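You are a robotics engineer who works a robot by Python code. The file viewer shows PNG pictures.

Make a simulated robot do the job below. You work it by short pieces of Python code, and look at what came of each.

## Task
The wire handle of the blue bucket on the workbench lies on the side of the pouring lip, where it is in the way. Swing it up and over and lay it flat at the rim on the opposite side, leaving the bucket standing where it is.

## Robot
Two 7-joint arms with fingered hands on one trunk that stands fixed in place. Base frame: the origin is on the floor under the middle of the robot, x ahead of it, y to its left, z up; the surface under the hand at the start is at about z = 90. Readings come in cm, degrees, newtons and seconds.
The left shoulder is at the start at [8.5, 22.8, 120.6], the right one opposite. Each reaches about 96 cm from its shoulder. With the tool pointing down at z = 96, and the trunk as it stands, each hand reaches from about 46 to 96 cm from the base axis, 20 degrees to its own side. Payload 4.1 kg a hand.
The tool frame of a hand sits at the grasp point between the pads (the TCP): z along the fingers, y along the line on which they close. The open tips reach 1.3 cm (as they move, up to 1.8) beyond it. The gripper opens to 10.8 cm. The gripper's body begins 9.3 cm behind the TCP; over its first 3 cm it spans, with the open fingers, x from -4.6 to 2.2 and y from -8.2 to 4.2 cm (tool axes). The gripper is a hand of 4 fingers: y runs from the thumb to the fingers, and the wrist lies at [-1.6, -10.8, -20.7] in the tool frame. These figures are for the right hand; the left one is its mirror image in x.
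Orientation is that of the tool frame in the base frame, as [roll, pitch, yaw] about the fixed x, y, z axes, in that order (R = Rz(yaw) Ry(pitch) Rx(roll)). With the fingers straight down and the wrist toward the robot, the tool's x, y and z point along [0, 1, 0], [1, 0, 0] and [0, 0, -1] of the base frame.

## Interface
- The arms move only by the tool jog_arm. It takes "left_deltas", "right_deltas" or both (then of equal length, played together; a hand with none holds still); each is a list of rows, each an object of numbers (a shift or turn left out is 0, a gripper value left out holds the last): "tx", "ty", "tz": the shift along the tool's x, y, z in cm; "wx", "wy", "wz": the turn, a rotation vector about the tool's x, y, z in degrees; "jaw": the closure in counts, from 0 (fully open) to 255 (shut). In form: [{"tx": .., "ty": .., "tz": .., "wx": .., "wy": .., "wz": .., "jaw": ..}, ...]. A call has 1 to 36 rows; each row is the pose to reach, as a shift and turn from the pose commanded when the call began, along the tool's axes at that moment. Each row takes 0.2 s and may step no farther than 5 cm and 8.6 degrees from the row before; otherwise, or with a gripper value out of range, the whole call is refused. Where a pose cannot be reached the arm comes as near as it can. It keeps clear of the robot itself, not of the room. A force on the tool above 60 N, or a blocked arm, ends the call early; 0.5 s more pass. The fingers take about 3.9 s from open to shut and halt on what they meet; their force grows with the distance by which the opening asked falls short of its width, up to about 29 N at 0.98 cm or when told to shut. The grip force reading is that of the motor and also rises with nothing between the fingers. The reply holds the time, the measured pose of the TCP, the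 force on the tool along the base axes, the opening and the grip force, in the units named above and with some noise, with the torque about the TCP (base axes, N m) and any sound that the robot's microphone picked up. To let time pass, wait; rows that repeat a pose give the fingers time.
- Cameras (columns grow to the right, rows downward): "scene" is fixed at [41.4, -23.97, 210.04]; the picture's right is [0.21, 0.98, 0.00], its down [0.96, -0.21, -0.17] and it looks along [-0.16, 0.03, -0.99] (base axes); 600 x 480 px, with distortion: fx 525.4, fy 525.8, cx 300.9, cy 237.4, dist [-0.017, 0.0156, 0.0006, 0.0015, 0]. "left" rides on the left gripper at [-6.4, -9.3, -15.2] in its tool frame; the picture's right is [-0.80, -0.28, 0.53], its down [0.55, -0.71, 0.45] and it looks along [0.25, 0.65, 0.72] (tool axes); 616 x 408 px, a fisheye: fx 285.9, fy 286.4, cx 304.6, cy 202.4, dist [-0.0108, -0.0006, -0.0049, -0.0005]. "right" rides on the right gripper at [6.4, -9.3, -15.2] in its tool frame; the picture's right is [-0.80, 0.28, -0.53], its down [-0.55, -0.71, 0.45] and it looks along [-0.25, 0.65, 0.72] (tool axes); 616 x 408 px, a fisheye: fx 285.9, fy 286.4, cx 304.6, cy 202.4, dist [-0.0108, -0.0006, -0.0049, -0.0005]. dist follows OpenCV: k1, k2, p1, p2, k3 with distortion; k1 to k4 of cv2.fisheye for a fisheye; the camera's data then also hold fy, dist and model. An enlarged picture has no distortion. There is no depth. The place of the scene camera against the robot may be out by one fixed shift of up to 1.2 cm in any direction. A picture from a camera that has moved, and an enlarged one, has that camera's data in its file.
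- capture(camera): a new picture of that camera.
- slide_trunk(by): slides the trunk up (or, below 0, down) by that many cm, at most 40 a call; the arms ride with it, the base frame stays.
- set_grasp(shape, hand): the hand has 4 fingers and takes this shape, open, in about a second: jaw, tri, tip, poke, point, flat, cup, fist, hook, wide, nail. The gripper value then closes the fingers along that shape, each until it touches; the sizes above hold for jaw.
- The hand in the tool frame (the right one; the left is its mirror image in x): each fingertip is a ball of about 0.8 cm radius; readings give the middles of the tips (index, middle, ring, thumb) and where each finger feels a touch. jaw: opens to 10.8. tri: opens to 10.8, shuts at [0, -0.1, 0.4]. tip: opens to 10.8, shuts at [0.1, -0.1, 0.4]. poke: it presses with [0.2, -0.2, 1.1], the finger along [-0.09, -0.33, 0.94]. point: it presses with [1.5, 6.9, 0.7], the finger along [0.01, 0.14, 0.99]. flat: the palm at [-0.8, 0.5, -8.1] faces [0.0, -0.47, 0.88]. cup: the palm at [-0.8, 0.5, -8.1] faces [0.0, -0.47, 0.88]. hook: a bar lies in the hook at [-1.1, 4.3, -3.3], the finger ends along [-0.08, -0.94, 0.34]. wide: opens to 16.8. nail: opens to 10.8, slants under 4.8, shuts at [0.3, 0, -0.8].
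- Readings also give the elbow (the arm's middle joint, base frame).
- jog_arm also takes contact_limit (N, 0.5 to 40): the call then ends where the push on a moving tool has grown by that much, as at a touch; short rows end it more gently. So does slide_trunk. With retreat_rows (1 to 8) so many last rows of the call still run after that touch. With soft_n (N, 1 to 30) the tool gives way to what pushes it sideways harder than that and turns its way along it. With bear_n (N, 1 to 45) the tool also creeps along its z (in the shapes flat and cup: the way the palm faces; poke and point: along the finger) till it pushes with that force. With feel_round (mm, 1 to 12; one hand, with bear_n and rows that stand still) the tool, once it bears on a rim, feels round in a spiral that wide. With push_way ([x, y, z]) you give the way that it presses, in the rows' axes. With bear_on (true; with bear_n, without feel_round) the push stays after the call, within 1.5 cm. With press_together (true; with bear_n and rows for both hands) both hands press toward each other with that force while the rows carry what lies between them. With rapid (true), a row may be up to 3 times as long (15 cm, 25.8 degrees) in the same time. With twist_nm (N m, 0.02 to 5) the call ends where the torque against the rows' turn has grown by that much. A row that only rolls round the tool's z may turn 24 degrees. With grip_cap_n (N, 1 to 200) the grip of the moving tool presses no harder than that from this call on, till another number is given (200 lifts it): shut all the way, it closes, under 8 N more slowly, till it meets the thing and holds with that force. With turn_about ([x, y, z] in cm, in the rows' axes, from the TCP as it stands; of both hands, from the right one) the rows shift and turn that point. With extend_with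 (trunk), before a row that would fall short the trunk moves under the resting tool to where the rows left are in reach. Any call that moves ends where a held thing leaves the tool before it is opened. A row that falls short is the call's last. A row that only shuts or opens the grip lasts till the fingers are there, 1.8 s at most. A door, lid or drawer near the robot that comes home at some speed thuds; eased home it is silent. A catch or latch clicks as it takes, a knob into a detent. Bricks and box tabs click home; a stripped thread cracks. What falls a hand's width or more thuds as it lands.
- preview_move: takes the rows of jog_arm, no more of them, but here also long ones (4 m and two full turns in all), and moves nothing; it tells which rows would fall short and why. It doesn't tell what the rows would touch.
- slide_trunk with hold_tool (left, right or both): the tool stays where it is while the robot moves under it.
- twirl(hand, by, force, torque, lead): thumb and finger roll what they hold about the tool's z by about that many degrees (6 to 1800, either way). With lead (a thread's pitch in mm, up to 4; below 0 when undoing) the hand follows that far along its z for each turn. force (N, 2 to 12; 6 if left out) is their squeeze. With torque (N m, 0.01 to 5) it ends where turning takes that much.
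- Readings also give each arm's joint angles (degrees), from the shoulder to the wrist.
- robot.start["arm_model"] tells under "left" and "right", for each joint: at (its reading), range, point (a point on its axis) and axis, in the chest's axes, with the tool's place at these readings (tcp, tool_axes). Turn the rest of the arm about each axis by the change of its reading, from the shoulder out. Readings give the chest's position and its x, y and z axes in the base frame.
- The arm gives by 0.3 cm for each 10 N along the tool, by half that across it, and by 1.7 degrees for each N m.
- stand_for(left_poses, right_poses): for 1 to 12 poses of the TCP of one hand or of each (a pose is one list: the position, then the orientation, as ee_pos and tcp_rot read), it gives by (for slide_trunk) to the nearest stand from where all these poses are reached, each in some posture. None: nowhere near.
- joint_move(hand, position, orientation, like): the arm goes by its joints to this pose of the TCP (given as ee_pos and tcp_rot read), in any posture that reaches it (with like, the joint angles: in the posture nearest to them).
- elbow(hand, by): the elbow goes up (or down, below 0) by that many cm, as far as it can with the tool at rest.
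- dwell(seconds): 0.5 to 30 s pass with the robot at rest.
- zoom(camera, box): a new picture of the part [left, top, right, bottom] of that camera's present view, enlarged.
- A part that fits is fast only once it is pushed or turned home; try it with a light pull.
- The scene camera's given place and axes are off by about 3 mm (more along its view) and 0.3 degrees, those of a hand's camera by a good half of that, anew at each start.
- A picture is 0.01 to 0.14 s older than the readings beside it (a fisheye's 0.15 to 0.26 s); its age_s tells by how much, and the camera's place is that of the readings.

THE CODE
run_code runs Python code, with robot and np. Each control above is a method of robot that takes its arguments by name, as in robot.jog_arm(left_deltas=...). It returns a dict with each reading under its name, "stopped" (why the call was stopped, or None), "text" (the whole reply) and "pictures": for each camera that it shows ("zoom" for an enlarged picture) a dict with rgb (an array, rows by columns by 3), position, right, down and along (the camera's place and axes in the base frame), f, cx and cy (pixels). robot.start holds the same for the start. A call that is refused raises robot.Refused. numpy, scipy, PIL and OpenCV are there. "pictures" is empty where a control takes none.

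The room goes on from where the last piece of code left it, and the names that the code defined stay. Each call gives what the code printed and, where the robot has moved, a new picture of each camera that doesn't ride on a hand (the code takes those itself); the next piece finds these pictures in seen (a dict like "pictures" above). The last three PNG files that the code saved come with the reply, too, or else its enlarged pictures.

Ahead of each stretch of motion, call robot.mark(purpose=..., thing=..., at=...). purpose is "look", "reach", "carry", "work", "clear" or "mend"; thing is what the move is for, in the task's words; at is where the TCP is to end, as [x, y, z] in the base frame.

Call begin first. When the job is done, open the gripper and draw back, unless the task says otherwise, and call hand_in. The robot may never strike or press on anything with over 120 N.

Request:
begin()

```text
The code runs in /workdir/runs/start0.
t: 0.0
left_ee_pos: [56.76, -7.65, 141.74]
left_tcp_rot: [-180.0, 0.0, 90.1]
left_wrist_force: [-0.1, 0.0, -0.6]
left_torque: [-0.05, 0.01, 0.0]
left_gripper_width: 10.79
left_finger_force: 0.1
left_shape: jaw
left_fingertips: [[-0.95, 6.15, 0.42], [0.96, 6.12, 0.38], [2.8, 6.26, -0.02], [0.78, -6.12, 0.2]]
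left_joint angles: [135.0, 33.4, -76.6, 56.1, -82.8, 97.2, -127.0]
left_elbow: [34.88, 22.34, 148.53]
right_ee_pos: [32.15, -46.25, 146.86]
right_tcp_rot: [-179.9, 0.0, 90.2]
right_wrist_force: [-0.3, 0.0, 0.1]
right_torque: [-0.03, 0.01, -0.02]
right_gripper_width: 10.78
right_finger_force: 0.0
right_shape: jaw
right_fingertips: [[0.84, 6.13, 0.43], [-1.0, 6.13, 0.4], [-2.86, 6.18, -0.02], [-0.63, -6.14, 0.2]]
right_joint angles: [148.0, 19.3, 70.9, 102.5, 61.1, 115.2, 78.2]
right_elbow: [27.46, -17.48, 153.57]
trunk travel left (down, up): [-67.7, 26.3]
chest position: [0.38, -0.07, 117.0]
chest axes: [[1.0, 0.0004, -0.0032], [-0.0004, 1.0, 0.001], [0.0032, -0.001, 1.0]]
at 0 s; pictures: scene
```

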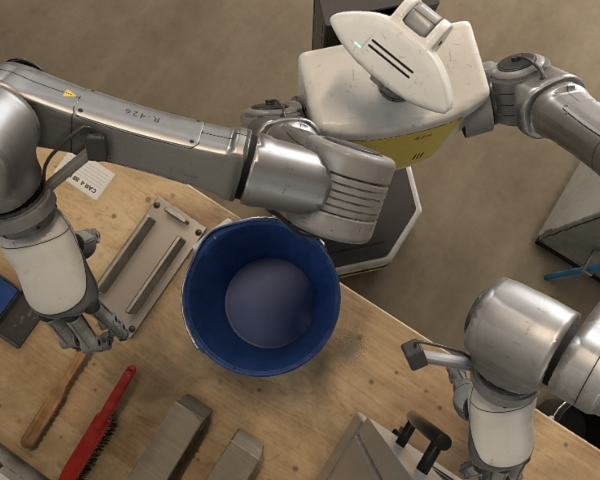

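```python
from PIL import Image
import cv2
print(robot.start.keys())
for k,v in robot.start['pictures'].items(): print(k,{a:b for a,b in v.items() if a!='rgb'})
z=robot.zoom(camera='scene',box=[160,195,360,395])
print(z['text'])
z0=z['pictures']['zoom']
print({a:b for a,b in z0.items() if a!='rgb'}, z0['rgb'].shape)
Image.fromarray(z0['rgb']).save('z0.png')
l=robot.capture(camera='left'); r=robot.capture(camera='right')
l0=l['pictures']['left']; r0=r['pictures']['right']
Image.fromarray(l0['rgb']).save('l0.png');Image.fromarray(r0['rgb']).save('r0.png')
print({a:b for a,b in l0.items() if a!='rgb'})
print(robot.start['arm_model'])
```

```text
dict_keys(['stopped', 'text', 't', 'left_ee_pos', 'left_tcp_rot', 'left_wrist_force', 'left_torque', 'left_gripper_width', 'left_finger_force', 'left_shape', 'left_fingertips', 'left_joint angles', 'left_elbow', 'right_ee_pos', 'right_tcp_rot', 'right_wrist_force', 'right_torque', 'right_gripper_width', 'right_finger_force', 'right_shape', 'right_fingertips', 'right_joint angles', 'right_elbow', 'trunk travel left (down, up)', 'chest position', 'chest axes', 'pictures', 'arm_model'])
scene {'position': array([ 41.4 , -23.97, 210.04]), 'right': array([0.2092, 0.9779, 0.    ]), 'down': array([ 0.9643, -0.2063, -0.166 ]), 'along': array([-0.1623,  0.0347, -0.9861]), 'f': 525.4, 'cx': 300.9, 'cy': 237.4, 'fy': 525.8, 'dist': array([-0.017 ,  0.0156,  0.0006,  0.0015,  0.    ]), 'model': 'radial', 'age_s': 0.102}
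right {'position': array([ 22.85, -39.86, 162.23]), 'right': array([ 0.2858, -0.7979,  0.5307]), 'down': array([-0.7061, -0.5498, -0.4464]), 'along': array([ 0.6479, -0.2471, -0.7205]), 'f': 285.9, 'cx': 304.6, 'cy': 202.4, 'fy': 286.4, 'dist': array([-0.0108, -0.0006, -0.0049, -0.0005]), 'model': 'fisheye', 'age_s': 0.193}
left {'position': array([ 47.58, -14.08, 157.11]), 'right': array([-0.2832, -0.798 , -0.532 ]), 'down': array([-0.7072,  0.5484, -0.4461]), 'along': array([ 0.6479,  0.2499, -0.7196]), 'f': 285.9, 'cx': 304.6, 'cy': 202.4, 'fy': 286.4, 'dist': array([-0.0108, -0.0006, -0.0049, -0.0005]), 'model': 'fisheye', 'age_s': 0.244}
2.39 times; it has an f, cx and cy of its own
{'position': array([ 41.4 , -23.97, 210.04]), 'right': array([0.2092, 0.9779, 0.    ]), 'down': array([ 0.9643, -0.2063, -0.166 ]), 'along': array([-0.1623,  0.0347, -0.9861]), 'f': 1255.3, 'cx': 398.3, 'cy': 101.4, 'age_s': 0.102} (479, 600, 3)
{'position': array([ 47.58, -14.08, 157.11]), 'right': array([-0.2832, -0.798 , -0.532 ]), 'down': array([-0.7072,  0.5484, -0.4461]), 'along': array([ 0.6479,  0.2499, -0.7196]), 'f': 285.9, 'cx': 304.6, 'cy': 202.4, 'fy': 286.4, 'dist': array([-0.0108, -0.0006, -0.0049, -0.0005]), 'model': 'fisheye', 'age_s': 0.244}
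{'left': {'at': [135.02, 33.41, -76.58, 56.11, -82.8, 97.2, -127.0], 'range': [[-66.0, 170.0], [-23.0, 147.0], [-147.0, 147.0], [2.0, 144.0], [-164.0, 164.0], [-115.0, 115.0], [-172.0, 172.0]], 'point': [[6.62, 16.68, 0.04], [8.15, 22.95, 3.58], [15.91, 23.71, 12.01], [34.13, 22.36, 31.88], [40.08, 15.93, 38.57], [44.92, -5.75, 45.83], [48.26, -5.76, 41.45]], 'axis': [[0.001, -0.9556, -0.2946], [-0.7096, -0.2082, 0.6732], [-0.6763, -0.0668, -0.7336], [0.7361, -0.024, -0.6764], [-0.4, 0.7908, -0.4633], [0.634, 0.6038, 0.4832], [-0.6065, 0.0006, 0.7951]], 'slides': [False, False, False, False, False, False, False], 'tcp': [55.87, -7.4, 25.2], 'tool_axes': [[-0.0015, 1.0, -0.0019], [1.0, 0.0015, 0.0059], [0.0059, -0.0019, -1.0]]}, 'right': {'at': [147.95, 19.33, 70.94, 102.5, 61.12, 115.2, 78.24], 'range': [[-66.0, 170.0], [-23.0, 147.0], [-147.0, 147.0], [2.0, 144.0], [-164.0, 164.0], [-115.0, 115.0], [-172.0, 172.0]], 'point': [[6.62, -16.45, 0.07], [7.76, -22.62, 3.92], [13.82, -20.14, 13.35], [27.03, -17.08, 36.69], [24.18, -26.36, 41.92], [20.19, -47.57, 50.9], [23.52, -47.57, 46.53]], 'axis': [[-0.001, -0.955, 0.2965], [0.8492, -0.1573, -0.5041], [0.5276, 0.2154, 0.8217], [0.7959, -0.4634, -0.3896], [-0.404, -0.8858, 0.2282], [0.7792, -0.2026, 0.5931], [0.6056, -0.0005, -0.7958]], 'slides': [False, False, False, False, False, False, False], 'tcp': [31.11, -45.96, 30.26], 'tool_axes': [[-0.0007, 1.0, -0.0012], [1.0, 0.0007, 0.0047], [0.0047, -0.0012, -1.0]]}}
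at 0 s; pictures: z0.png, l0.png, r0.png
```

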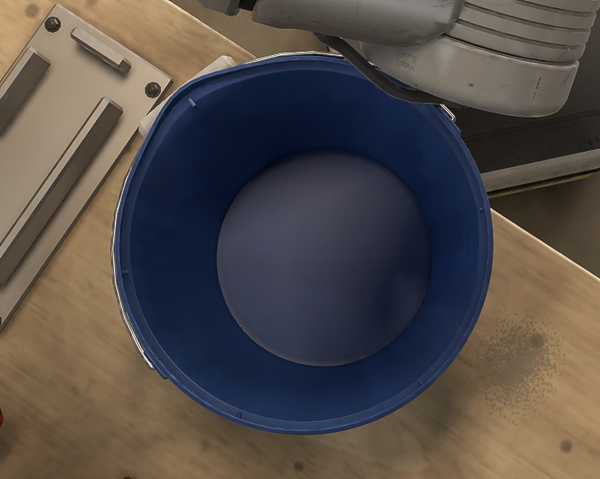

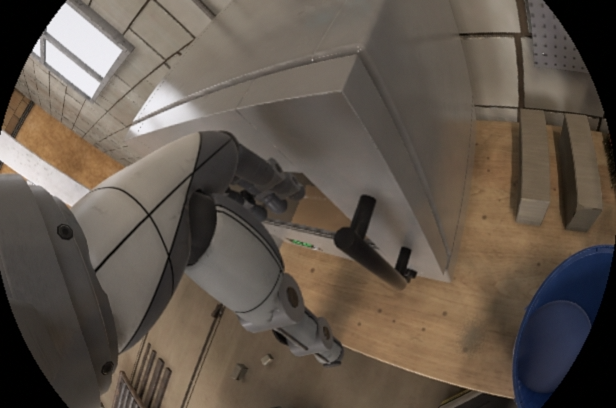

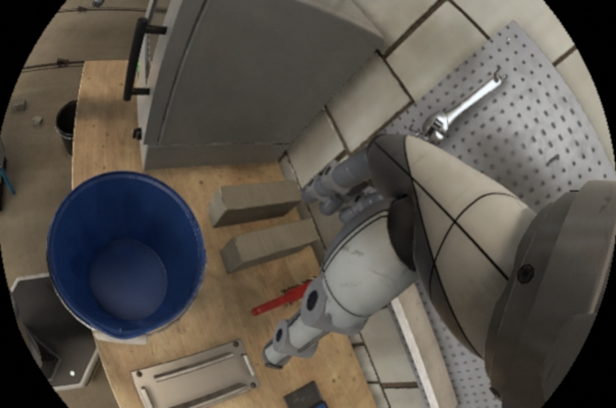

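```python
def Z(cam,box,name):
    z=robot.zoom(camera=cam,box=box)['pictures']['zoom']
    Image.fromarray(z['rgb']).save(name+'.png')
    print(name,{a:b for a,b in z.items() if a!='rgb'}, z['rgb'].shape)
    return z
z1=Z('scene',[170,200,270,280],'z1')
zr=Z('right',[30,160,230,360],'zr')
zr2=Z('right',[60,280,180,360],'zr2')
```

```text
z1 {'position': array([ 41.4 , -23.97, 210.04]), 'right': array([0.2092, 0.9779, 0.    ]), 'down': array([ 0.9643, -0.2063, -0.166 ]), 'along': array([-0.1623,  0.0347, -0.9861]), 'f': 3138.9, 'cx': 784.0, 'cy': 223.9, 'age_s': 0.102} (479, 600, 3)
zr {'position': array([ 22.85, -39.86, 162.23]), 'right': array([ 0.2858, -0.7979,  0.5307]), 'down': array([-0.7061, -0.5498, -0.4464]), 'along': array([ 0.6479, -0.2471, -0.7205]), 'f': 259.3, 'cx': 556.0, 'cy': 59.7, 'age_s': 0.193} (616, 616, 3)
zr2 {'position': array([ 22.85, -39.86, 162.23]), 'right': array([ 0.2858, -0.7979,  0.5307]), 'down': array([-0.7061, -0.5498, -0.4464]), 'along': array([ 0.6479, -0.2471, -0.7205]), 'f': 653.5, 'cx': 929.6, 'cy': -88.8, 'age_s': 0.193} (616, 616, 3)
at 0 s; pictures: z1.png, zr.png, zr2.png
```

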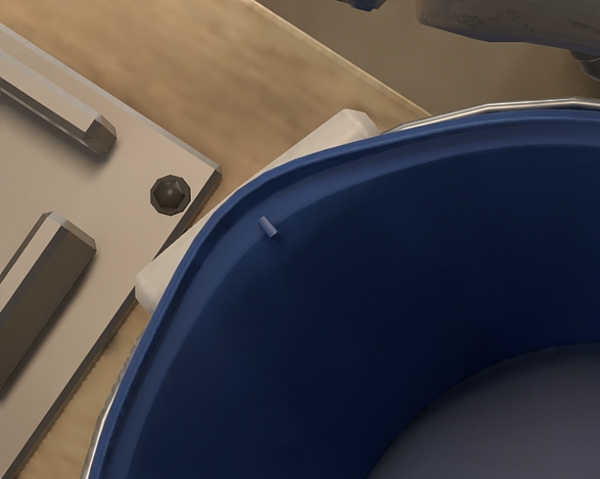

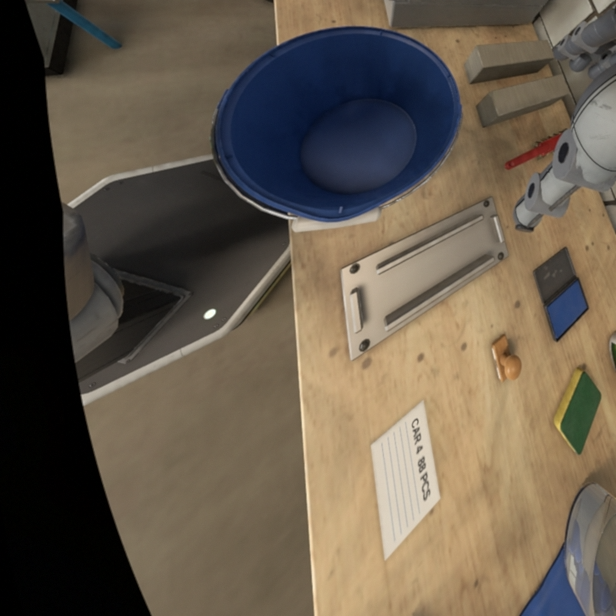

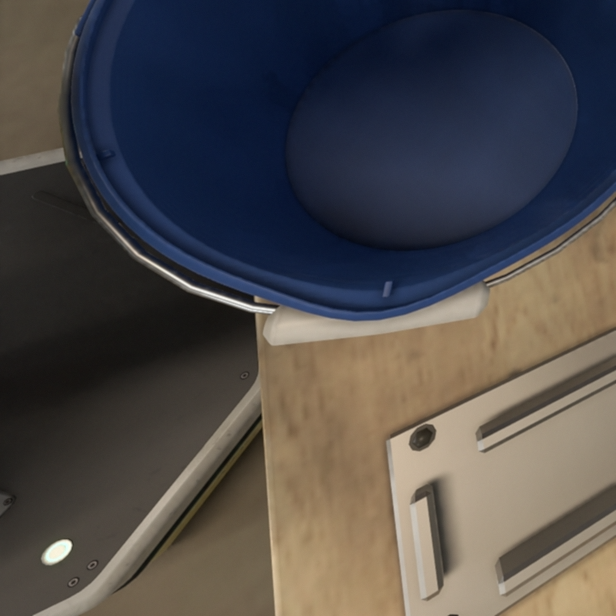

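```python
def ray(p,u,v):
    K=np.array([[p['f'],0,p['cx']],[0,p.get('fy',p['f']),p['cy']],[0,0,1]])
    pt=np.array([[[u,v]]],float)
    if p.get('model')=='fisheye':
        x,y=cv2.fisheye.undistortPoints(pt,K,np.array(p['dist'],float))[0,0]
    elif 'dist' in p:
        x,y=cv2.undistortPoints(pt,K,np.array(p['dist'],float))[0,0]
    else: x,y=(u-p['cx'])/p['f'],(v-p['cy'])/p['f']
    d=x*np.array(p['right'])+y*np.array(p['down'])+np.array(p['along'])
    return np.array(p['position'],float),d/np.linalg.norm(d)
def proj(p,X):
    X=np.atleast_2d(np.array(X,float))-p['position']
    C=np.stack([X@p['right'],X@p['down'],X@p['along']],1)
    K=np.array([[p['f'],0,p['cx']],[0,p.get('fy',p['f']),p['cy']],[0,0,1]])
    if p.get('model')=='fisheye':
        return cv2.fisheye.projectPoints(C[None],np.zeros(3),np.zeros(3),K,np.array(p['dist'],float))[0].reshape(-1,2)
    return cv2.projectPoints(C,np.zeros(3),np.zeros(3),K,np.array(p.get('dist',np.zeros(5)),float))[0].reshape(-1,2)
def tri(*obs):
    A=np.zeros((3,3));b=np.zeros(3);rs=[]
    for p,u,v in obs:
        o,d=ray(p,u,v);M=np.eye(3)-np.outer(d,d);A+=M;b+=M@o;rs.append((o,M))
    X=np.linalg.solve(A,b)
    return X,[round(float(np.linalg.norm(M@(X-o))),2) for o,M in rs]
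def onz(p,u,v,z):
    o,d=ray(p,u,v);return o+d*(z-o[2])/d[2]
np.set_printoptions(precision=2,suppress=True)
print('tick',tri((z1,268,227),(zr2,388,289)))
print('gripA',tri((z1,365,122),(zr2,270,324)))
print('gripB',tri((z1,143,295),(zr2,485,298)))
print('bolt',tri((z1,170,195),(zr2,423,437)))
print('platecorner',tri((z1,220,168),(zr2,389,439)))
z2=Z('scene',[170,300,250,380],'z2')
z3=Z('scene',[280,205,360,285],'z3')
zr3=Z('right',[130,230,230,350],'zr3')
```

```text
tick (array([ 22.72, -36.4 , 114.74]), [0.33, 0.33])
gripA (array([ 19.83, -32.95, 113.34]), [0.33, 0.33])
gripB (array([ 23.91, -40.63, 114.48]), [0.34, 0.34])
bolt (array([ 15.77, -43.06,  90.06]), [0.32, 0.32])
platecorner (array([ 14.95, -41.11,  89.09]), [0.35, 0.35])
z2 {'position': array([ 41.4 , -23.97, 210.04]), 'right': array([0.21, 0.98, 0.  ]), 'down': array([ 0.96, -0.21, -0.17]), 'along': array([-0.16,  0.03, -0.99]), 'f': 3135.7, 'cx': 843.8, 'cy': -373.7, 'age_s': 0.102} (479, 600, 3)
z3 {'position': array([ 41.4 , -23.97, 210.04]), 'right': array([0.21, 0.98, 0.  ]), 'down': array([ 0.96, -0.21, -0.17]), 'along': array([-0.16,  0.03, -0.99]), 'f': 3145.4, 'cx': 185.7, 'cy': 193.6, 'age_s': 0.102} (479, 600, 3)
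zr3 {'position': array([ 22.85, -39.86, 162.23]), 'right': array([ 0.29, -0.8 ,  0.53]), 'down': array([-0.71, -0.55, -0.45]), 'along': array([ 0.65, -0.25, -0.72]), 'f': 1074.3, 'cx': 879.8, 'cy': -106.4, 'age_s': 0.193} (616, 616, 3)
at 0 s; pictures: z2.png, z3.png, zr3.png
```

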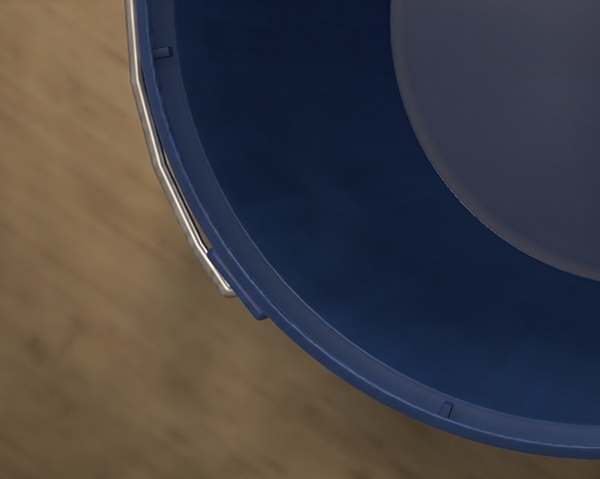

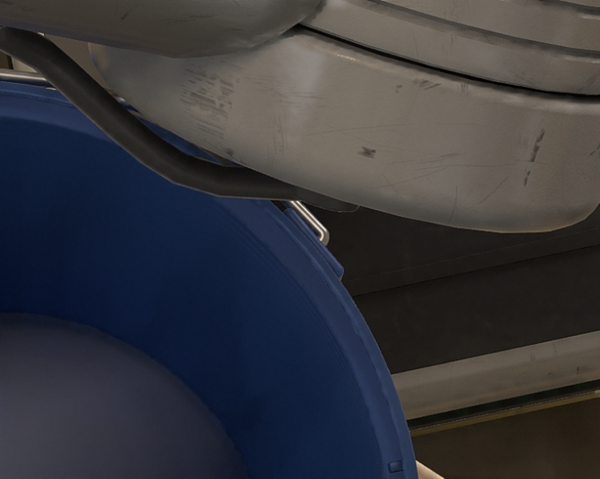

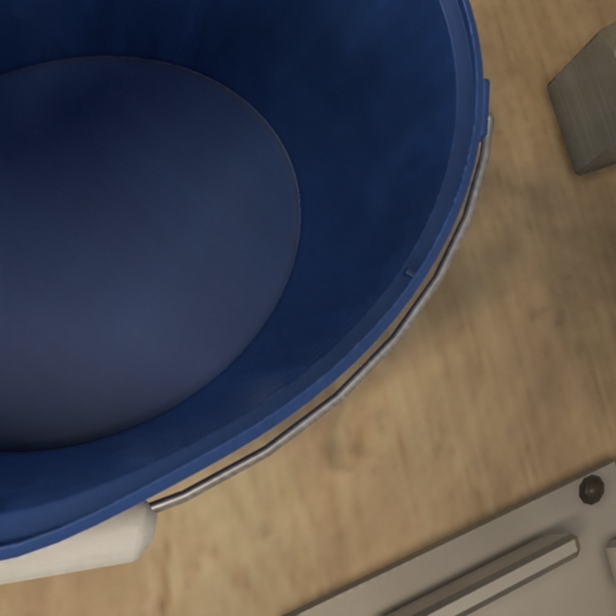

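```python
print('ear far',tri((z2,229,293),(zr3,490,119)))
print('tick2',tri((z2,163,52),(zr3,409,273)))
print('eartop',tri((z2,261,318),(zr3,488,79)))
zl=Z('left',[490,230,616,408],'zl')
zr4=Z('right',[40,160,130,290],'zr4')
z4=Z('scene',[260,270,360,380],'z4')
```

```text
ear far (array([ 41.64, -43.08, 114.21]), [0.27, 0.27])
tick2 (array([ 34.28, -43.49, 115.41]), [0.24, 0.24])
eartop (array([ 42.55, -42.  , 115.7 ]), [0.27, 0.27])
zl {'position': array([ 47.58, -14.08, 157.11]), 'right': array([-0.28, -0.8 , -0.53]), 'down': array([-0.71,  0.55, -0.45]), 'along': array([ 0.65,  0.25, -0.72]), 'f': 303.3, 'cx': -34.6, 'cy': -34.6, 'age_s': 0.244} (616, 616, 3)
zr4 {'position': array([ 22.85, -39.86, 162.23]), 'right': array([ 0.29, -0.8 ,  0.53]), 'down': array([-0.71, -0.55, -0.45]), 'along': array([ 0.65, -0.25, -0.72]), 'f': 828.5, 'cx': 1200.6, 'cy': 201.0, 'age_s': 0.193} (616, 616, 3)
z4 {'position': array([ 41.4 , -23.97, 210.04]), 'right': array([0.21, 0.98, 0.  ]), 'down': array([ 0.96, -0.21, -0.17]), 'along': array([-0.16,  0.03, -0.99]), 'f': 2283.9, 'cx': 260.6, 'cy': -141.5, 'age_s': 0.102} (479, 600, 3)
at 0 s; pictures: zl.png, zr4.png, z4.png
```

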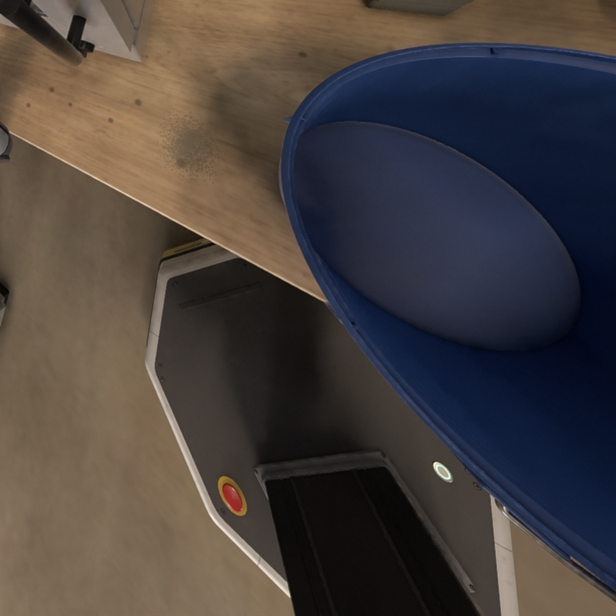

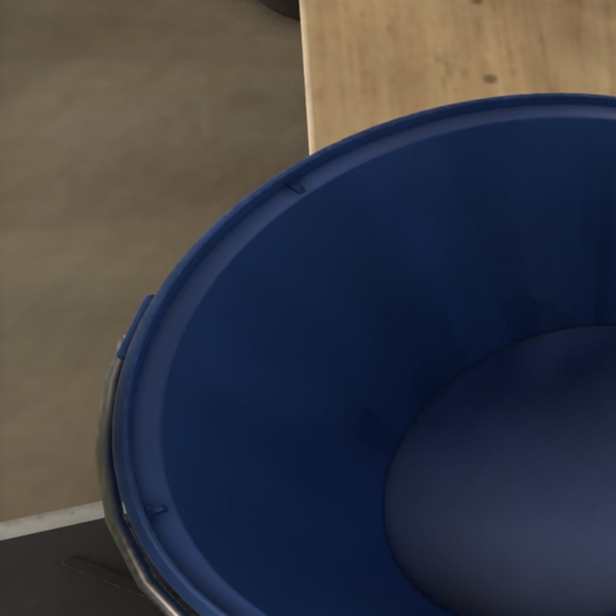

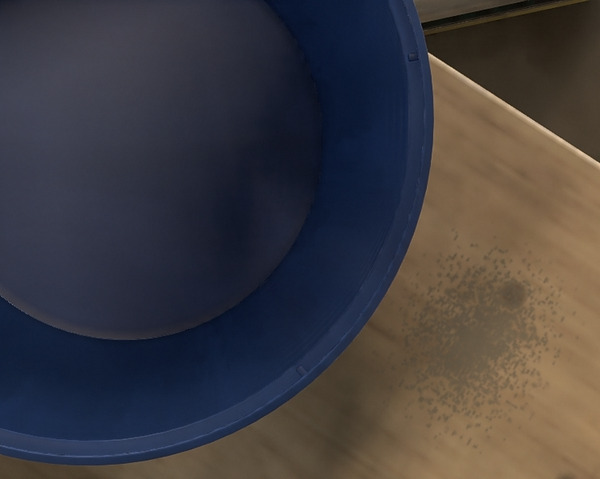

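```python
from scipy.optimize import least_squares
def edge(p):
    im=p['rgb'].astype(int)
    m=((im[...,2]-im[...,0])>12).astype(np.uint8)
    m=cv2.morphologyEx(m,cv2.MORPH_OPEN,np.ones((3,3),np.uint8))
    cs,_=cv2.findContours(m,cv2.RETR_EXTERNAL,cv2.CHAIN_APPROX_NONE)
    c=max(cs,key=cv2.contourArea)[:,0,:]
    h,w=m.shape
    c=c[(c[:,0]>3)&(c[:,0]<w-4)&(c[:,1]>3)&(c[:,1]<h-4)]
    return c[::6]
views={'z0':(z0,1),'zr':(zr,0),'zl':(zl,0),'zr3':(zr3,0),'zr4':(zr4,0)}
R={}
for k,(p,s) in views.items():
    c=edge(p); rr=[ray(p,u,v) for u,v in c]
    O=np.array([a for a,b in rr]);D=np.array([b for a,b in rr])
    X=O+D*((115.5-O[:,2])/D[:,2])[:,None]
    ang=np.degrees(np.arctan2(X[:,1]+30.5,X[:,0]-34.5))%360
    rad=np.hypot(X[:,1]+30.5,X[:,0]-34.5)
    keep=(abs(ang-208)>28)&(abs(rad-14.3)<1.6)
    R[k]=(O[keep],D[keep],s);print(k,keep.sum(),len(keep))
def res(q):
    out=[]
    for k,(O,D,s) in R.items():
        O=O+s*q[4:7]
        X=O+D*((q[2]-O[:,2])/D[:,2])[:,None]
        out.append(np.hypot(X[:,0]-q[0],X[:,1]-q[1])-q[3])
    out.append(q[4:7]*0.3)
    return np.concatenate(out)
f=least_squares(res,[34,-30,115,14,0,0,0],loss='soft_l1',f_scale=0.1);print(f.x,np.std(f.fun))
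print(tri((z4,413,57),(zr4,295,187),(zl,352,321)), tri((zr4,295,187),(zl,352,321)))
print(tri((z2,447,409),(zl,493,51)))
print(tri((z4,513,292),(zr4,490,78),(zl,179,163)))
print(tri((z3,326,240),(zr4,121,343),(zl,497,505)))
```

```text
z0 155 183
zr 83 104
zl 140 140
zr3 81 120
zr4 178 178
[ 34.97 -30.21 115.54  14.09   0.28  -0.43  -0.16] 0.16213462491496564
(array([ 35.5 , -16.54, 114.88]), [0.43, 0.12, 0.32]) (array([ 35.61, -16.74, 114.96]), [0.09, 0.09])
(array([ 46.35, -36.87, 115.99]), [0.2, 0.2])
(array([ 46.95, -13.42, 107.49]), [1.13, 1.27, 0.98])
(array([ 27.89, -16.94, 113.59]), [0.31, 0.1, 0.22])
at 0 s; pictures: none, as the robot has not moved
```

```python
SH=f.x[4:7]
def S(p):
    q=dict(p);q['position']=np.array(p['position'])+SH;return q
print('tick',tri((S(z1),268,227),(zr2,388,289)))
print('bolt',tri((S(z1),170,195),(zr2,423,437)))
print('platecorner',tri((S(z1),220,168),(zr2,389,439)))
print('ear far',tri((S(z2),229,293),(zr3,490,119)))
print('ear near',tri((S(z3),326,240),(zr4,121,343),(zl,497,505)))
a=Z('scene',[185,210,245,260],'a')
b=Z('right',[85,315,155,355],'b')
```

```text
tick (array([ 22.9 , -36.6 , 114.97]), [0.07, 0.07])
bolt (array([ 15.97, -43.23,  90.31]), [0.06, 0.06])
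platecorner (array([ 15.18, -41.28,  89.53]), [0.1, 0.1])
ear far (array([ 41.86, -43.32, 113.88]), [0.04, 0.04])
ear near (array([ 28.01, -17.11, 113.7 ]), [0.18, 0.12, 0.08])
a {'position': array([ 41.4 , -23.97, 210.04]), 'right': array([0.21, 0.98, 0.  ]), 'down': array([ 0.96, -0.21, -0.17]), 'along': array([-0.16,  0.03, -0.99]), 'f': 5025.4, 'cx': 1122.4, 'cy': 262.6, 'age_s': 0.102} (479, 600, 3)
b {'position': array([ 22.85, -39.86, 162.23]), 'right': array([ 0.29, -0.8 ,  0.53]), 'down': array([-0.71, -0.55, -0.45]), 'along': array([ 0.65, -0.25, -0.72]), 'f': 1169.3, 'cx': 1338.2, 'cy': -427.8, 'age_s': 0.193} (616, 616, 3)
at 0 s; pictures: a.png, b.png
```

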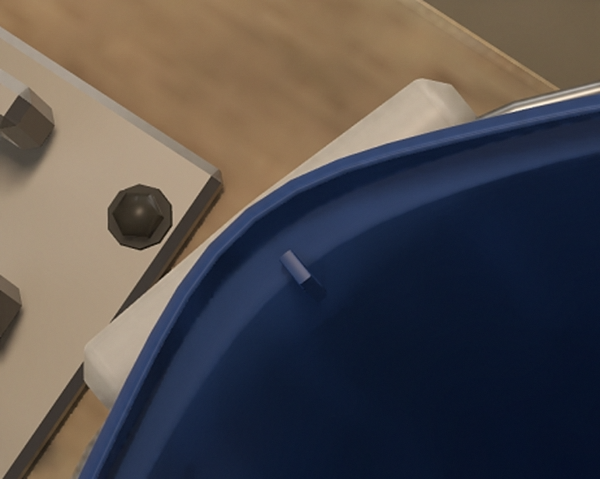

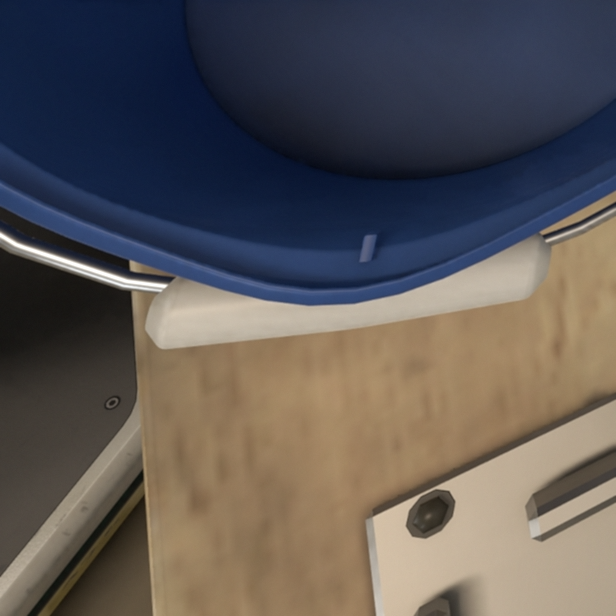

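```python
E1=np.array([41.86,-43.32,113.85]);E2=np.array([28.01,-17.11,113.75])
C=(E1+E2)/2
ax=E2-E1;ax[2]=0;print(np.linalg.norm(ax));ax/=np.linalg.norm(ax)
u=np.array([-ax[1],ax[0],0]) # lip direction
print(C,ax,u,np.degrees(np.arctan2(u[1],u[0])))
B=lambda X:np.array([(X-C)@u,(X-C)@ax,X[2]-C[2]])
for n,o in {'cA':((S(a),417,79),(b,160,348)),'cB':((S(a),84,348),(b,530,297)),'wv':((S(a),520,103),(b,135,281)),'lip':((S(a),232,218),(b,335,303)),
 'wv2':((S(z2),136,80),(zr3,390,343)),'wv3':((S(z2),160,172),(zr3,438,277)),'wv4':((S(z2),196,247),(zr3,467,214))}.items():
    X,e=tri(*o);print(n,X,B(X),e)
for z in (112.5,113.2,113.8):
    print(z)
    for p,pts in ((b,[(15,241),(135,281),(165,286),(160,348),(530,297),(146,325),(549,275),(548,240),(580,229)]),(zr3,[(155,505),(185,497),(265,452),(335,400),(390,343),(438,277),(467,214),(486,155)]),(S(z2),[(131,10),(136,80),(160,172),(196,247),(226,290)]),(S(a),[(417,79),(84,348),(520,103),(590,90)])):
        print([ (lambda q:(round(q[0],1),round(q[1],1),round(np.hypot(q[0],q[1]),2)))(B(onz(p,x,y,z)).tolist()) for x,y in pts].__repr__().replace('np.float64',''))
print(B(onz(b,335,303,115.5)),B(onz(S(a),232,218,115.5)))
```

```text
29.644335040611047
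[ 34.94 -30.21 113.8 ] [-0.47  0.88  0.  ] [-0.88 -0.47  0.  ] -152.1469402173114
cA [ 19.39 -33.78 113.41] [15.41  4.11 -0.39] [0.05, 0.05]
cB [ 23.27 -41.12 113.42] [15.41 -4.19 -0.38] [0.06, 0.06]
wv [ 20.31 -32.02 112.97] [13.78  5.23 -0.83] [0.2, 0.2]
lip [ 21.85 -37.12 116.94] [14.8   0.    3.14] [0.27, 0.27]
wv2 [ 34.17 -46.12 105.24] [  8.11 -13.7   -8.56] [0.69, 0.69]
wv3 [ 37.43 -46.17 105.24] [  5.25 -15.27  -8.56] [0.35, 0.35]
wv4 [ 40.17 -45.46 106.4 ] [  2.49 -15.92  -7.4 ] [0.09, 0.09]
112.5
[(12.4, 7.8, (14.63)), (13.7, 5.1, (14.6)), (13.9, 4.5, (14.59)), (15.4, 4.2, (15.95)), (15.4, -4.3, (15.98)), (14.8, 4.6, (15.49)), (14.9, -4.7, (15.59)), (13.9, -4.5, (14.59)), (13.7, -5.3, (14.67))]
[(13.8, -4.5, (14.54)), (13.7, -5.4, (14.7)), (12.5, -7.7, (14.69)), (10.9, -9.9, (14.74)), (9.0, -11.7, (14.76)), (6.5, -13.4, (14.87)), (3.9, -14.4, (14.93)), (1.2, -15.1, (15.16))]
[(8.8, -12.1, (14.93)), (7.0, -13.3, (15.0)), (4.3, -14.4, (15.04)), (1.8, -14.9, (15.06)), (0.3, -15.0, (15.04))]
[(15.7, 4.2, (16.21)), (15.6, -4.2, (16.2)), (14.0, 5.4, (15.0)), (13.3, 6.7, (14.87))]
113.2
[(12.4, 7.7, (14.59)), (13.7, 5.0, (14.59)), (13.9, 4.4, (14.57)), (15.4, 4.1, (15.92)), (15.4, -4.3, (15.98)), (14.8, 4.5, (15.47)), (14.9, -4.7, (15.58)), (13.9, -4.5, (14.6)), (13.7, -5.3, (14.68))]
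[(13.8, -4.5, (14.55)), (13.7, -5.4, (14.7)), (12.5, -7.7, (14.68)), (11.0, -9.8, (14.72)), (9.1, -11.6, (14.71)), (6.6, -13.2, (14.79)), (4.0, -14.3, (14.82)), (1.4, -14.9, (15.0))]
[(8.7, -12.0, (14.78)), (6.9, -13.2, (14.85)), (4.2, -14.3, (14.9)), (1.8, -14.8, (14.93)), (0.2, -14.9, (14.92))]
[(15.5, 4.2, (16.03)), (15.5, -4.1, (16.01)), (13.8, 5.4, (14.83)), (13.1, 6.6, (14.71))]
113.8
[(12.4, 7.5, (14.55)), (13.7, 4.9, (14.57)), (13.9, 4.3, (14.56)), (15.4, 4.0, (15.9)), (15.4, -4.2, (15.97)), (14.8, 4.4, (15.45)), (14.9, -4.6, (15.58)), (13.9, -4.5, (14.61)), (13.7, -5.3, (14.69))]
[(13.8, -4.5, (14.56)), (13.7, -5.3, (14.71)), (12.6, -7.6, (14.68)), (11.0, -9.7, (14.7)), (9.1, -11.5, (14.67)), (6.7, -13.1, (14.73)), (4.2, -14.1, (14.72)), (1.6, -14.8, (14.87))]
[(8.6, -11.9, (14.64)), (6.8, -13.1, (14.72)), (4.2, -14.2, (14.78)), (1.7, -14.7, (14.82)), (0.1, -14.8, (14.81))]
[(15.3, 4.1, (15.89)), (15.3, -4.1, (15.86)), (13.7, 5.4, (14.7)), (13.0, 6.6, (14.58))]
[14.88  0.36  1.7 ] [15.06 -0.29  1.7 ]
at 0 s; pictures: none, as the robot has not moved
```

```python
from scipy.spatial.transform import Rotation as Ro
AM=robot.start['arm_model']
CH=np.array(robot.start['chest position']);CA=np.array(robot.start['chest axes']).T
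def fk(hand,q,dz=0):
    m=AM[hand];Rm=np.eye(3);t=np.zeros(3);pts=[]
    for i in range(7):
        p=np.array(m['point'][i]);a_=np.array(m['axis'][i]);a_=a_/np.linalg.norm(a_)
        pts.append(Rm@p+t)
        Ri=Ro.from_rotvec(a_*np.radians(q[i]-m['at'][i])).as_matrix()
        t=Rm@(p-Ri@p)+t;Rm=Rm@Ri
    P=Rm@np.array(m['tcp'])+t;T=Rm@np.array(m['tool_axes']).T
    o=CH+[0,0,dz]
    return CA@P+o,CA@T,np.array(pts)@CA.T+o
for h in('left','right'):
    print(fk(h,robot.start[h+'_joint angles']))
up=np.array([0,0,1.])
def pose(th,tilt,sgn,r=14.85):
    # th handle angle from lip side; tilt: hand lean (neg = wrist out on lip side)
    p=C+r*(np.cos(np.radians(th))*u+np.sin(np.radians(th))*up)
    y=sgn*ax; zt=-(np.cos(np.radians(tilt))*up-np.sin(np.radians(tilt))*u)
    return p,np.stack([np.cross(y,zt),y,zt],1)
def rpy(Rm): return Ro.from_matrix(Rm).as_euler('xyz',degrees=True)
for h in('right','left'):
  for sgn in(-1,1):
    for t0,t1 in((0,0),(-30,30),(-45,0),(-60,0),(-45,45)):
        ps=[]
        for th in (0,45,90,135,180):
            p,Rm=pose(th,t0+(t1-t0)*th/180,sgn);ps.append(list(map(float,p))+list(map(float,rpy(Rm))))
        r_=robot.stand_for(**{h+'_poses':ps});print(h,sgn,t0,t1,r_['text'])
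s0=robot.start['pictures']['scene']
print('cab foot',tri((S(s0),357,412),(r0,143,169),(l0,448,281)))
print('cab handle top',tri((S(s0),444,441),(l0,346,240),(r0,140,22)))
print('cab handle bot',tri((S(s0),412,417),(l0,402,283),(r0,128,97)))
```

```text
(array([ 56.35,  -7.47, 141.99]), array([[-0.,  1.,  0.],
       [ 1.,  0., -0.],
       [-0.,  0., -1.]]), array([[  6.99,  16.61, 117.04],
       [  8.53,  22.88, 120.58],
       [ 16.32,  23.63, 128.98],
       [ 34.61,  22.27, 148.78],
       [ 40.59,  15.83, 155.44],
       [ 45.48,  -5.85, 162.66],
       [ 48.8 ,  -5.85, 158.27]]))
(array([ 31.57, -46.03, 147.15]), array([[-0.,  1.,  0.],
       [ 1.,  0., -0.],
       [-0.,  0., -1.]]), array([[  7.01, -16.52, 117.03],
       [  8.16, -22.69, 120.87],
       [ 14.24, -20.21, 130.29],
       [ 27.5 , -17.15, 153.6 ],
       [ 24.67, -26.43, 158.84],
       [ 20.71, -47.65, 167.82],
       [ 24.03, -47.64, 163.44]]))
right -1 0 0 by: -10.0
right -1 -30 30 by: None
right -1 -45 0 by: -20.0
right -1 -60 0 by: -20.0
right -1 -45 45 by: None
right 1 0 0 by: 0.0
right 1 -30 30 by: 0.0
right 1 -45 0 by: 0.0
right 1 -60 0 by: 0.0
right 1 -45 45 by: 0.0
left -1 0 0 by: None
left -1 -30 30 by: None
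left -1 -45 0 by: None
left -1 -60 0 by: None
left -1 -45 45 by: None
left 1 0 0 by: None
left 1 -30 30 by: None
left 1 -45 0 by: None
left 1 -60 0 by: None
left 1 -45 45 by: None
cab foot (array([ 62.48, -16.09,  91.26]), [0.36, 0.13, 0.35])
cab handle top (array([ 60.92,  -8.54, 134.55]), [0.02, 0.18, 0.2])
cab handle bot (array([ 60.77,  -9.08, 115.6 ]), [0.15, 0.13, 0.06])
at 0 s; pictures: scene
```

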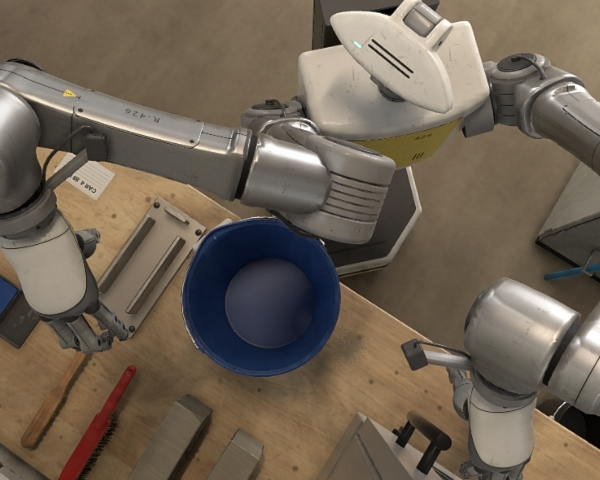

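```python
RG=np.array(AM['right']['range'])
_m=AM['right'];_P=np.array(_m['point']);_A=np.array(_m['axis']);_A/=np.linalg.norm(_A,axis=1)[:,None];_at=np.array(_m['at'])
_K=[np.array([[0,-a_[2],a_[1]],[a_[2],0,-a_[0]],[-a_[1],a_[0],0]]) for a_ in _A]
OFF=np.array(robot.start['right_ee_pos'])-fk('right',robot.start['right_joint angles'])[0]
def fkj(q,dz):
    Rm=CA.copy();t=CH+[0,0,dz]+OFF;pts=[];axs=[]
    for i in range(7):
        pts.append(Rm@_P[i]+t);axs.append(Rm@_A[i])
        an=np.radians(q[i]-_at[i]);Ri=np.eye(3)+np.sin(an)*_K[i]+(1-np.cos(an))*_K[i]@_K[i]
        t=Rm@(_P[i]-Ri@_P[i])+t;Rm=Rm@Ri
    P=Rm@np.array(_m['tcp'])+t;T=Rm@np.array(_m['tool_axes']).T
    pts=np.array(pts);axs=np.array(axs)
    J=np.vstack([np.cross(axs,P-pts).T,axs.T*20])
    return P,T,pts,J
def ik(p,Rm,q,dz,n=80,center=0.0):
    q=np.array(q,float)
    for it in range(n):
        P,T,pts,J=fkj(q,dz)
        e=np.r_[p-P,20*Ro.from_matrix(Rm@T.T).as_rotvec()]
        if np.linalg.norm(e)<0.01 and (center==0 or it>n//2):break
        Ji=J.T@np.linalg.inv(J@J.T+1.0*np.eye(6))
        dq=np.degrees(Ji@e)
        if center and it<n//2:
            g=1/(q-RG[:,0]+2)**2-1/(RG[:,1]-q+2)**2
            nv=np.linalg.svd(J)[2][-1];dq+=nv*np.clip(center*(nv@g),-3,3)
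        dq*=min(1,20/abs(dq).max())
        q=np.clip(q+dq,RG[:,0],RG[:,1])
    return q,np.linalg.norm(e),pts
marg=lambda q:np.minimum(q-RG[:,0],RG[:,1]-q)
rng=np.random.default_rng(0)
np.set_printoptions(precision=0,suppress=True,linewidth=200)
for sgn,dz,tilt in((-1,-10,0),(-1,0,0),(-1,0,-30),(-1,20,-30),(-1,26,-45),(1,0,0),(1,10,0),(1,20,0),(1,10,-30),(1,20,-30)):
    p,Rm=pose(0,tilt,sgn);sol=[]
    for k in range(25):
        q,e,pts=ik(p,Rm,rng.uniform(RG[:,0],RG[:,1]),dz,n=120,center=3000)
        if e<0.1 and not any(np.abs(q-s).max()<25 for s,_ in sol): sol.append((q,pts))
    print(sgn,dz,tilt)
    for q,pts in sol: print('   ',q,round(marg(q).min()),'elbow',pts[3],'wrist',pts[5])
```

```text
-1 -10 0
    [ 67. 138. -13. 136. -61. 109. -88.] 6 elbow [ -6. -53. 128.] wrist [ 15. -28. 134.]
    [ 117.    3.   51.  139. -119.  -96.  -70.] 5 elbow [ 42. -11. 126.] wrist [ 15. -28. 134.]
-1 0 0
-1 0 -30
-1 20 -30
-1 26 -45
    [ 148.  120.  103.  142.  -72.  -84. -163.] 2 elbow [  3. -61. 148.] wrist [  3. -35. 127.]
1 0 0
    [-36.  90.  57. 125. -36. 103. 100.] 12 elbow [  3. -62. 121.] wrist [ 28. -46. 134.]
    [151.  20. 107. 139.  14.  84. -34.] 5 elbow [ 28. -18. 154.] wrist [ 28. -46. 134.]
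    [ 82. 132. -78. 130. -32.  94.  78.] 14 elbow [ -3. -57. 132.] wrist [ 28. -46. 134.]
    [ 119.   10.  106.  130. -142. -103.  129.] 12 elbow [ 43. -16. 136.] wrist [ 28. -46. 134.]
    [ -49.   91.   88.  135.  162. -100.  -65.] 2 elbow [  0. -61. 124.] wrist [ 28. -46. 134.]
    [ 138.  132.  -97.  140.  161. -104.  -63.] 3 elbow [  0. -60. 121.] wrist [ 28. -46. 134.]
    [ 39. 147. -55. 131. -21.  85.  52.] 0 elbow [ -4. -48. 144.] wrist [ 28. -46. 134.]
1 10 0
    [ 68. 131. -86. 135. -41.  78.  67.] 9 elbow [ -2. -57. 143.] wrist [ 28. -46. 134.]
    [164.  50. 124. 142.   5.  54.  -6.] 2 elbow [ 19. -36. 165.] wrist [ 28. -46. 134.]
    [-38.  84.  43. 130. -49.  96.  92.] 14 elbow [  0. -62. 127.] wrist [ 28. -46. 134.]
    [ 112.   12.  119.  133. -129.  -93.  129.] 11 elbow [ 46. -19. 142.] wrist [ 28. -46. 134.]
1 20 0
    [145.  60. 135. 144.  14.  36. -15.] 0 elbow [ 26. -44. 168.] wrist [ 28. -46. 134.]
    [159.  76. 135. 137. -16.  38.  18.] 7 elbow [ 17. -51. 166.] wrist [ 28. -46. 134.]
    [ 31. 125. -73. 135. -43.  56.  54.] 9 elbow [  5. -57. 156.] wrist [ 28. -46. 134.]
    [ 60. 123. -97. 134. -50.  62.  61.] 10 elbow [  3. -59. 152.] wrist [ 28. -46. 134.]
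    [  98.   10.  127.  132. -113.  -92.  124.] 12 elbow [ 48. -20. 142.] wrist [ 28. -46. 134.]
    [-38.  81.  26. 129. -62.  88.  84.] 15 elbow [ -1. -62. 134.] wrist [ 28. -46. 134.]
1 10 -30
    [-41.  61.  55. 133. -50.  95.  72.] 11 elbow [ -9. -57. 116.] wrist [ 19. -51. 133.]
1 20 -30
    [  99.   36.  133.  132. -115.  -93.   94.] 12 elbow [ 45. -36. 147.] wrist [ 19. -51. 133.]
    [-44.  54.  41. 131. -64.  91.  60.] 13 elbow [-13. -54. 123.] wrist [ 19. -51. 133.]
    [167.  78. 108. 144.  18.  38. -47.] 0 elbow [ 13. -52. 166.] wrist [ 19. -51. 133.]
    [ -13.  144.  -44.  139. -158.  -44.  159.] 3 elbow [ 14. -48. 166.] wrist [ 19. -51. 133.]
    [  61.  137. -118.  137.  -33.   49.   11.] 7 elbow [ -6. -55. 155.] wrist [ 19. -51. 133.]
at 0 s; pictures: none, as the robot has not moved
```

```python
np.set_printoptions(precision=2,suppress=True,linewidth=200)
robot.mark(purpose='reach',thing='wire handle of the blue bucket',at=[21.8,-37.2,114.2])
r=robot.set_grasp(shape='tip',hand='right');print(r['text'])
r1=robot.capture(camera='right')['pictures']['right'];Image.fromarray(r1['rgb']).resize((1232,816),Image.LANCZOS).save('r1.png')
zs=Z('scene',[20,270,150,375],'zs')
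```

```text
t: 0.9
left_ee_pos: [56.73, -7.69, 141.75]
left_tcp_rot: [-179.9, -0.1, 90.1]
left_wrist_force: [1.0, 0.4, -0.2]
left_torque: [0.0, -0.01, 0.0]
left_gripper_width: 10.79
left_finger_force: 0.0
left_shape: jaw
left_fingertips: [[-0.95, 6.15, 0.42], [0.96, 6.12, 0.38], [2.8, 6.26, -0.02], [0.78, -6.12, 0.2]]
left_joint angles: [135.1, 33.3, -76.6, 56.0, -82.8, 97.3, -127.1]
left_elbow: [34.88, 22.34, 148.53]
right_ee_pos: [32.1, -46.27, 146.86]
right_tcp_rot: [-179.9, -0.1, 90.1]
right_wrist_force: [0.3, -0.9, 0.1]
right_torque: [0.01, -0.02, 0.0]
right_gripper_width: 10.0
right_finger_force: 0.0
right_shape: tip
right_fingertips: [[0.06, 6.05, 0.24], [-1.0, -0.4, -4.62], [-2.76, -0.81, -5.63], [-0.63, -6.14, 0.2]]
right_joint angles: [148.0, 19.4, 70.9, 102.5, 61.1, 115.2, 78.3]
right_elbow: [27.28, -17.04, 153.84]
trunk travel left (down, up): [-67.7, 26.3]
chest position: [0.37, -0.07, 117.0]
chest axes: [[1.0, 0.0, -0.0032], [0.0, 1.0, 0.001], [0.0032, -0.001, 1.0]]
zs {'position': array([ 41.4 , -23.97, 210.04]), 'right': array([0.21, 0.98, 0.  ]), 'down': array([ 0.96, -0.21, -0.17]), 'along': array([-0.16,  0.03, -0.99]), 'f': 2384.5, 'cx': 1284.7, 'cy': -148.1, 'age_s': 0.089} (479, 600, 3)
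at 2 s; pictures: scene, r1.png, zs.png
```

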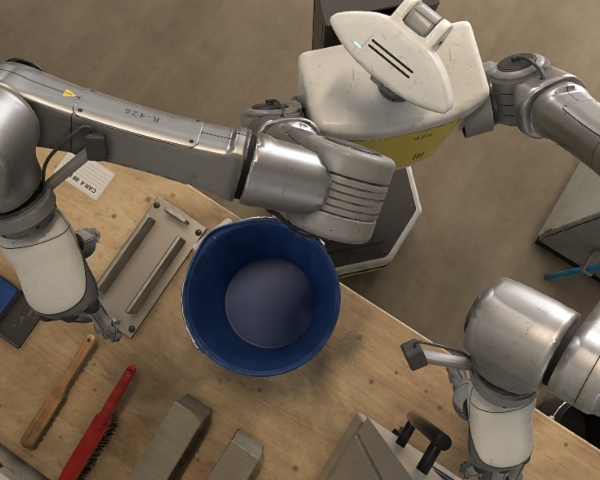

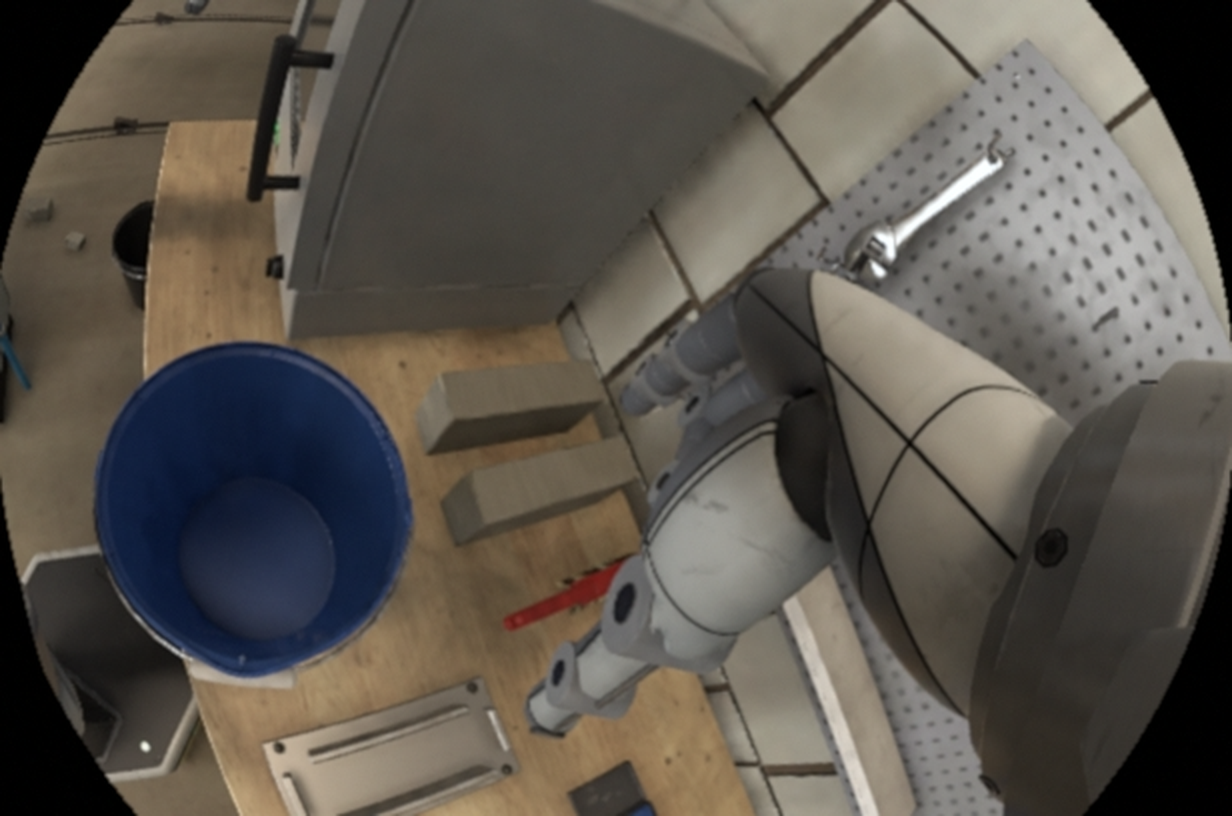

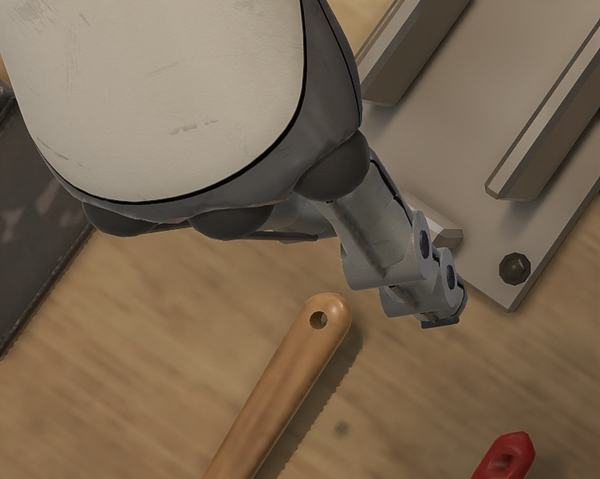

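```python
from scipy.spatial.transform import Slerp
def cur(r): return np.array(r['right_ee_pos']),Ro.from_euler('xyz',r['right_tcp_rot'],degrees=True).as_matrix()
np.set_printoptions(precision=0,suppress=True,linewidth=200)
for dz,t0,t1 in((0,0,0),(0,-10,15),(0,0,30),(8,0,20)):
    print(dz,t0,t1)
    q=np.array([151,20,107,139,14,84,-34.])
    for th in range(0,181,15):
        p,Rm=pose(th,t0+(t1-t0)*th/180,1)
        q,e,pts=ik(p,Rm,q,dz,n=20,center=800)
        if th%30==0:print('  ',th,q,round(marg(q).min()),round(e,2),'elbow',pts[3],'wrist',pts[5])
np.set_printoptions(precision=2,suppress=True,linewidth=200)
print('cab top corner',tri((l0,342,92),(S(s0),440,479)) )
print('wall foot',onz(r1,283,152,90),onz(r1,312,205,90),onz(r1,375,385,90))
print('cab side',onz(r1,143,169,90),onz(r1,278,161,90))
```

```text
0 0 0
   0 [151.  20. 107. 139.  14.  84. -34.] 5 0.0 elbow [ 28. -18. 154.] wrist [ 28. -46. 134.]
   30 [151.  12. 101. 131.  11. 101. -36.] 13 0.0 elbow [ 27. -13. 153.] wrist [ 30. -45. 142.]
   60 [161.  13. 113. 122.  15. 109. -19.] 6 0.0 elbow [ 22. -12. 155.] wrist [ 35. -42. 147.]
   90 [165.  15. 127. 115.  23. 110.  -2.] 5 0.0 elbow [ 20. -13. 156.] wrist [ 41. -39. 149.]
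   120 [160.  15. 136. 111.  33. 108.   6.] 7 0.0 elbow [ 23. -13. 155.] wrist [ 48. -36. 147.]
   150 [151.   9. 138. 111.  43. 107.   3.] 8 0.0 elbow [ 29. -10. 151.] wrist [ 53. -33. 142.]
   180 [142.   2. 137. 115.  51. 105.  -4.] 10 0.0 elbow [ 34.  -7. 145.] wrist [ 55. -32. 134.]
0 -10 15
   0 [155.  25. 103. 140.  15.  84. -41.] 4 0.0 elbow [ 25. -21. 155.] wrist [ 25. -48. 134.]
   30 [152.  14.  99. 132.  13. 102. -40.] 12 0.0 elbow [ 27. -14. 153.] wrist [ 28. -46. 142.]
   60 [161.  13. 112. 122.  15. 109. -20.] 6 0.0 elbow [ 22. -12. 155.] wrist [ 34. -43. 147.]
   90 [165.  16. 128. 114.  22. 111.   1.] 4 0.0 elbow [ 20. -14. 156.] wrist [ 42. -39. 149.]
   120 [159.  16. 139. 107.  29. 110.  12.] 5 0.0 elbow [ 24. -14. 155.] wrist [ 50. -34. 147.]
   150 [149.   9. 141. 104.  37. 110.  12.] 5 0.0 elbow [ 30. -10. 150.] wrist [ 56. -31. 141.]
   180 [139.   2. 140. 106.  44. 109.   9.] 6 0.0 elbow [ 35.  -8. 144.] wrist [ 59. -30. 133.]
0 0 30
   0 [151.  20. 107. 139.  14.  84. -34.] 5 0.0 elbow [ 28. -18. 154.] wrist [ 28. -46. 134.]
   30 [150.  11. 103. 130.  10. 101. -32.] 14 0.0 elbow [ 28. -12. 152.] wrist [ 32. -44. 142.]
   60 [160.  12. 117. 119.  11. 109. -11.] 6 0.0 elbow [ 23. -12. 155.] wrist [ 38. -41. 147.]
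   90 [164.  19. 136. 109.  16. 111.  13.] 4 0.0 elbow [ 21. -15. 156.] wrist [ 46. -37. 148.]
   120 [156.  16. 143. 101.  23. 114.  21.] 1 0.0 elbow [ 27. -14. 153.] wrist [ 54. -32. 146.]
   150 [145.   9. 144.  97.  31. 115.  22.] 0 0.0 elbow [ 33. -11. 148.] wrist [ 60. -29. 139.]
   180 [136.   3. 143.  97.  36. 113.  21.] 2 0.0 elbow [ 37.  -9. 142.] wrist [ 64. -27. 131.]
8 0 20
   0 [157.  38. 120. 143.  14.  62. -21.] 1 0.0 elbow [ 24. -29. 163.] wrist [ 28. -46. 134.]
   30 [156.  22. 116. 138.  14.  81. -22.] 6 0.0 elbow [ 25. -19. 163.] wrist [ 31. -44. 142.]
   60 [152.  10. 116. 130.  18.  99. -21.] 14 0.0 elbow [ 28. -11. 160.] wrist [ 37. -41. 147.]
   90 [154.   9. 128. 121.  24. 104.  -6.] 11 0.0 elbow [ 27. -10. 160.] wrist [ 45. -37. 149.]
   120 [149.   7. 137. 113.  33. 106.   4.] 9 0.0 elbow [ 30.  -9. 157.] wrist [ 52. -33. 146.]
   150 [139.   2. 139. 108.  42. 108.   7.] 7 0.0 elbow [ 35.  -7. 152.] wrist [ 58. -30. 141.]
   180 [129.  -4. 139. 107.  49. 107.   6.] 8 0.0 elbow [ 39.  -5. 145.] wrist [ 61. -29. 133.]
cab top corner (array([ 60.65, -14.16, 148.75]), [1.22, 1.22])
wall foot [102.37 -49.2   90.  ] [ 88.62 -67.56  90.  ] [  37.99 -111.9    90.  ]
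cab side [ 63.02 -15.56  90.  ] [ 96.87 -49.27  90.  ]
at 2 s; pictures: none, as the robot has not moved
```

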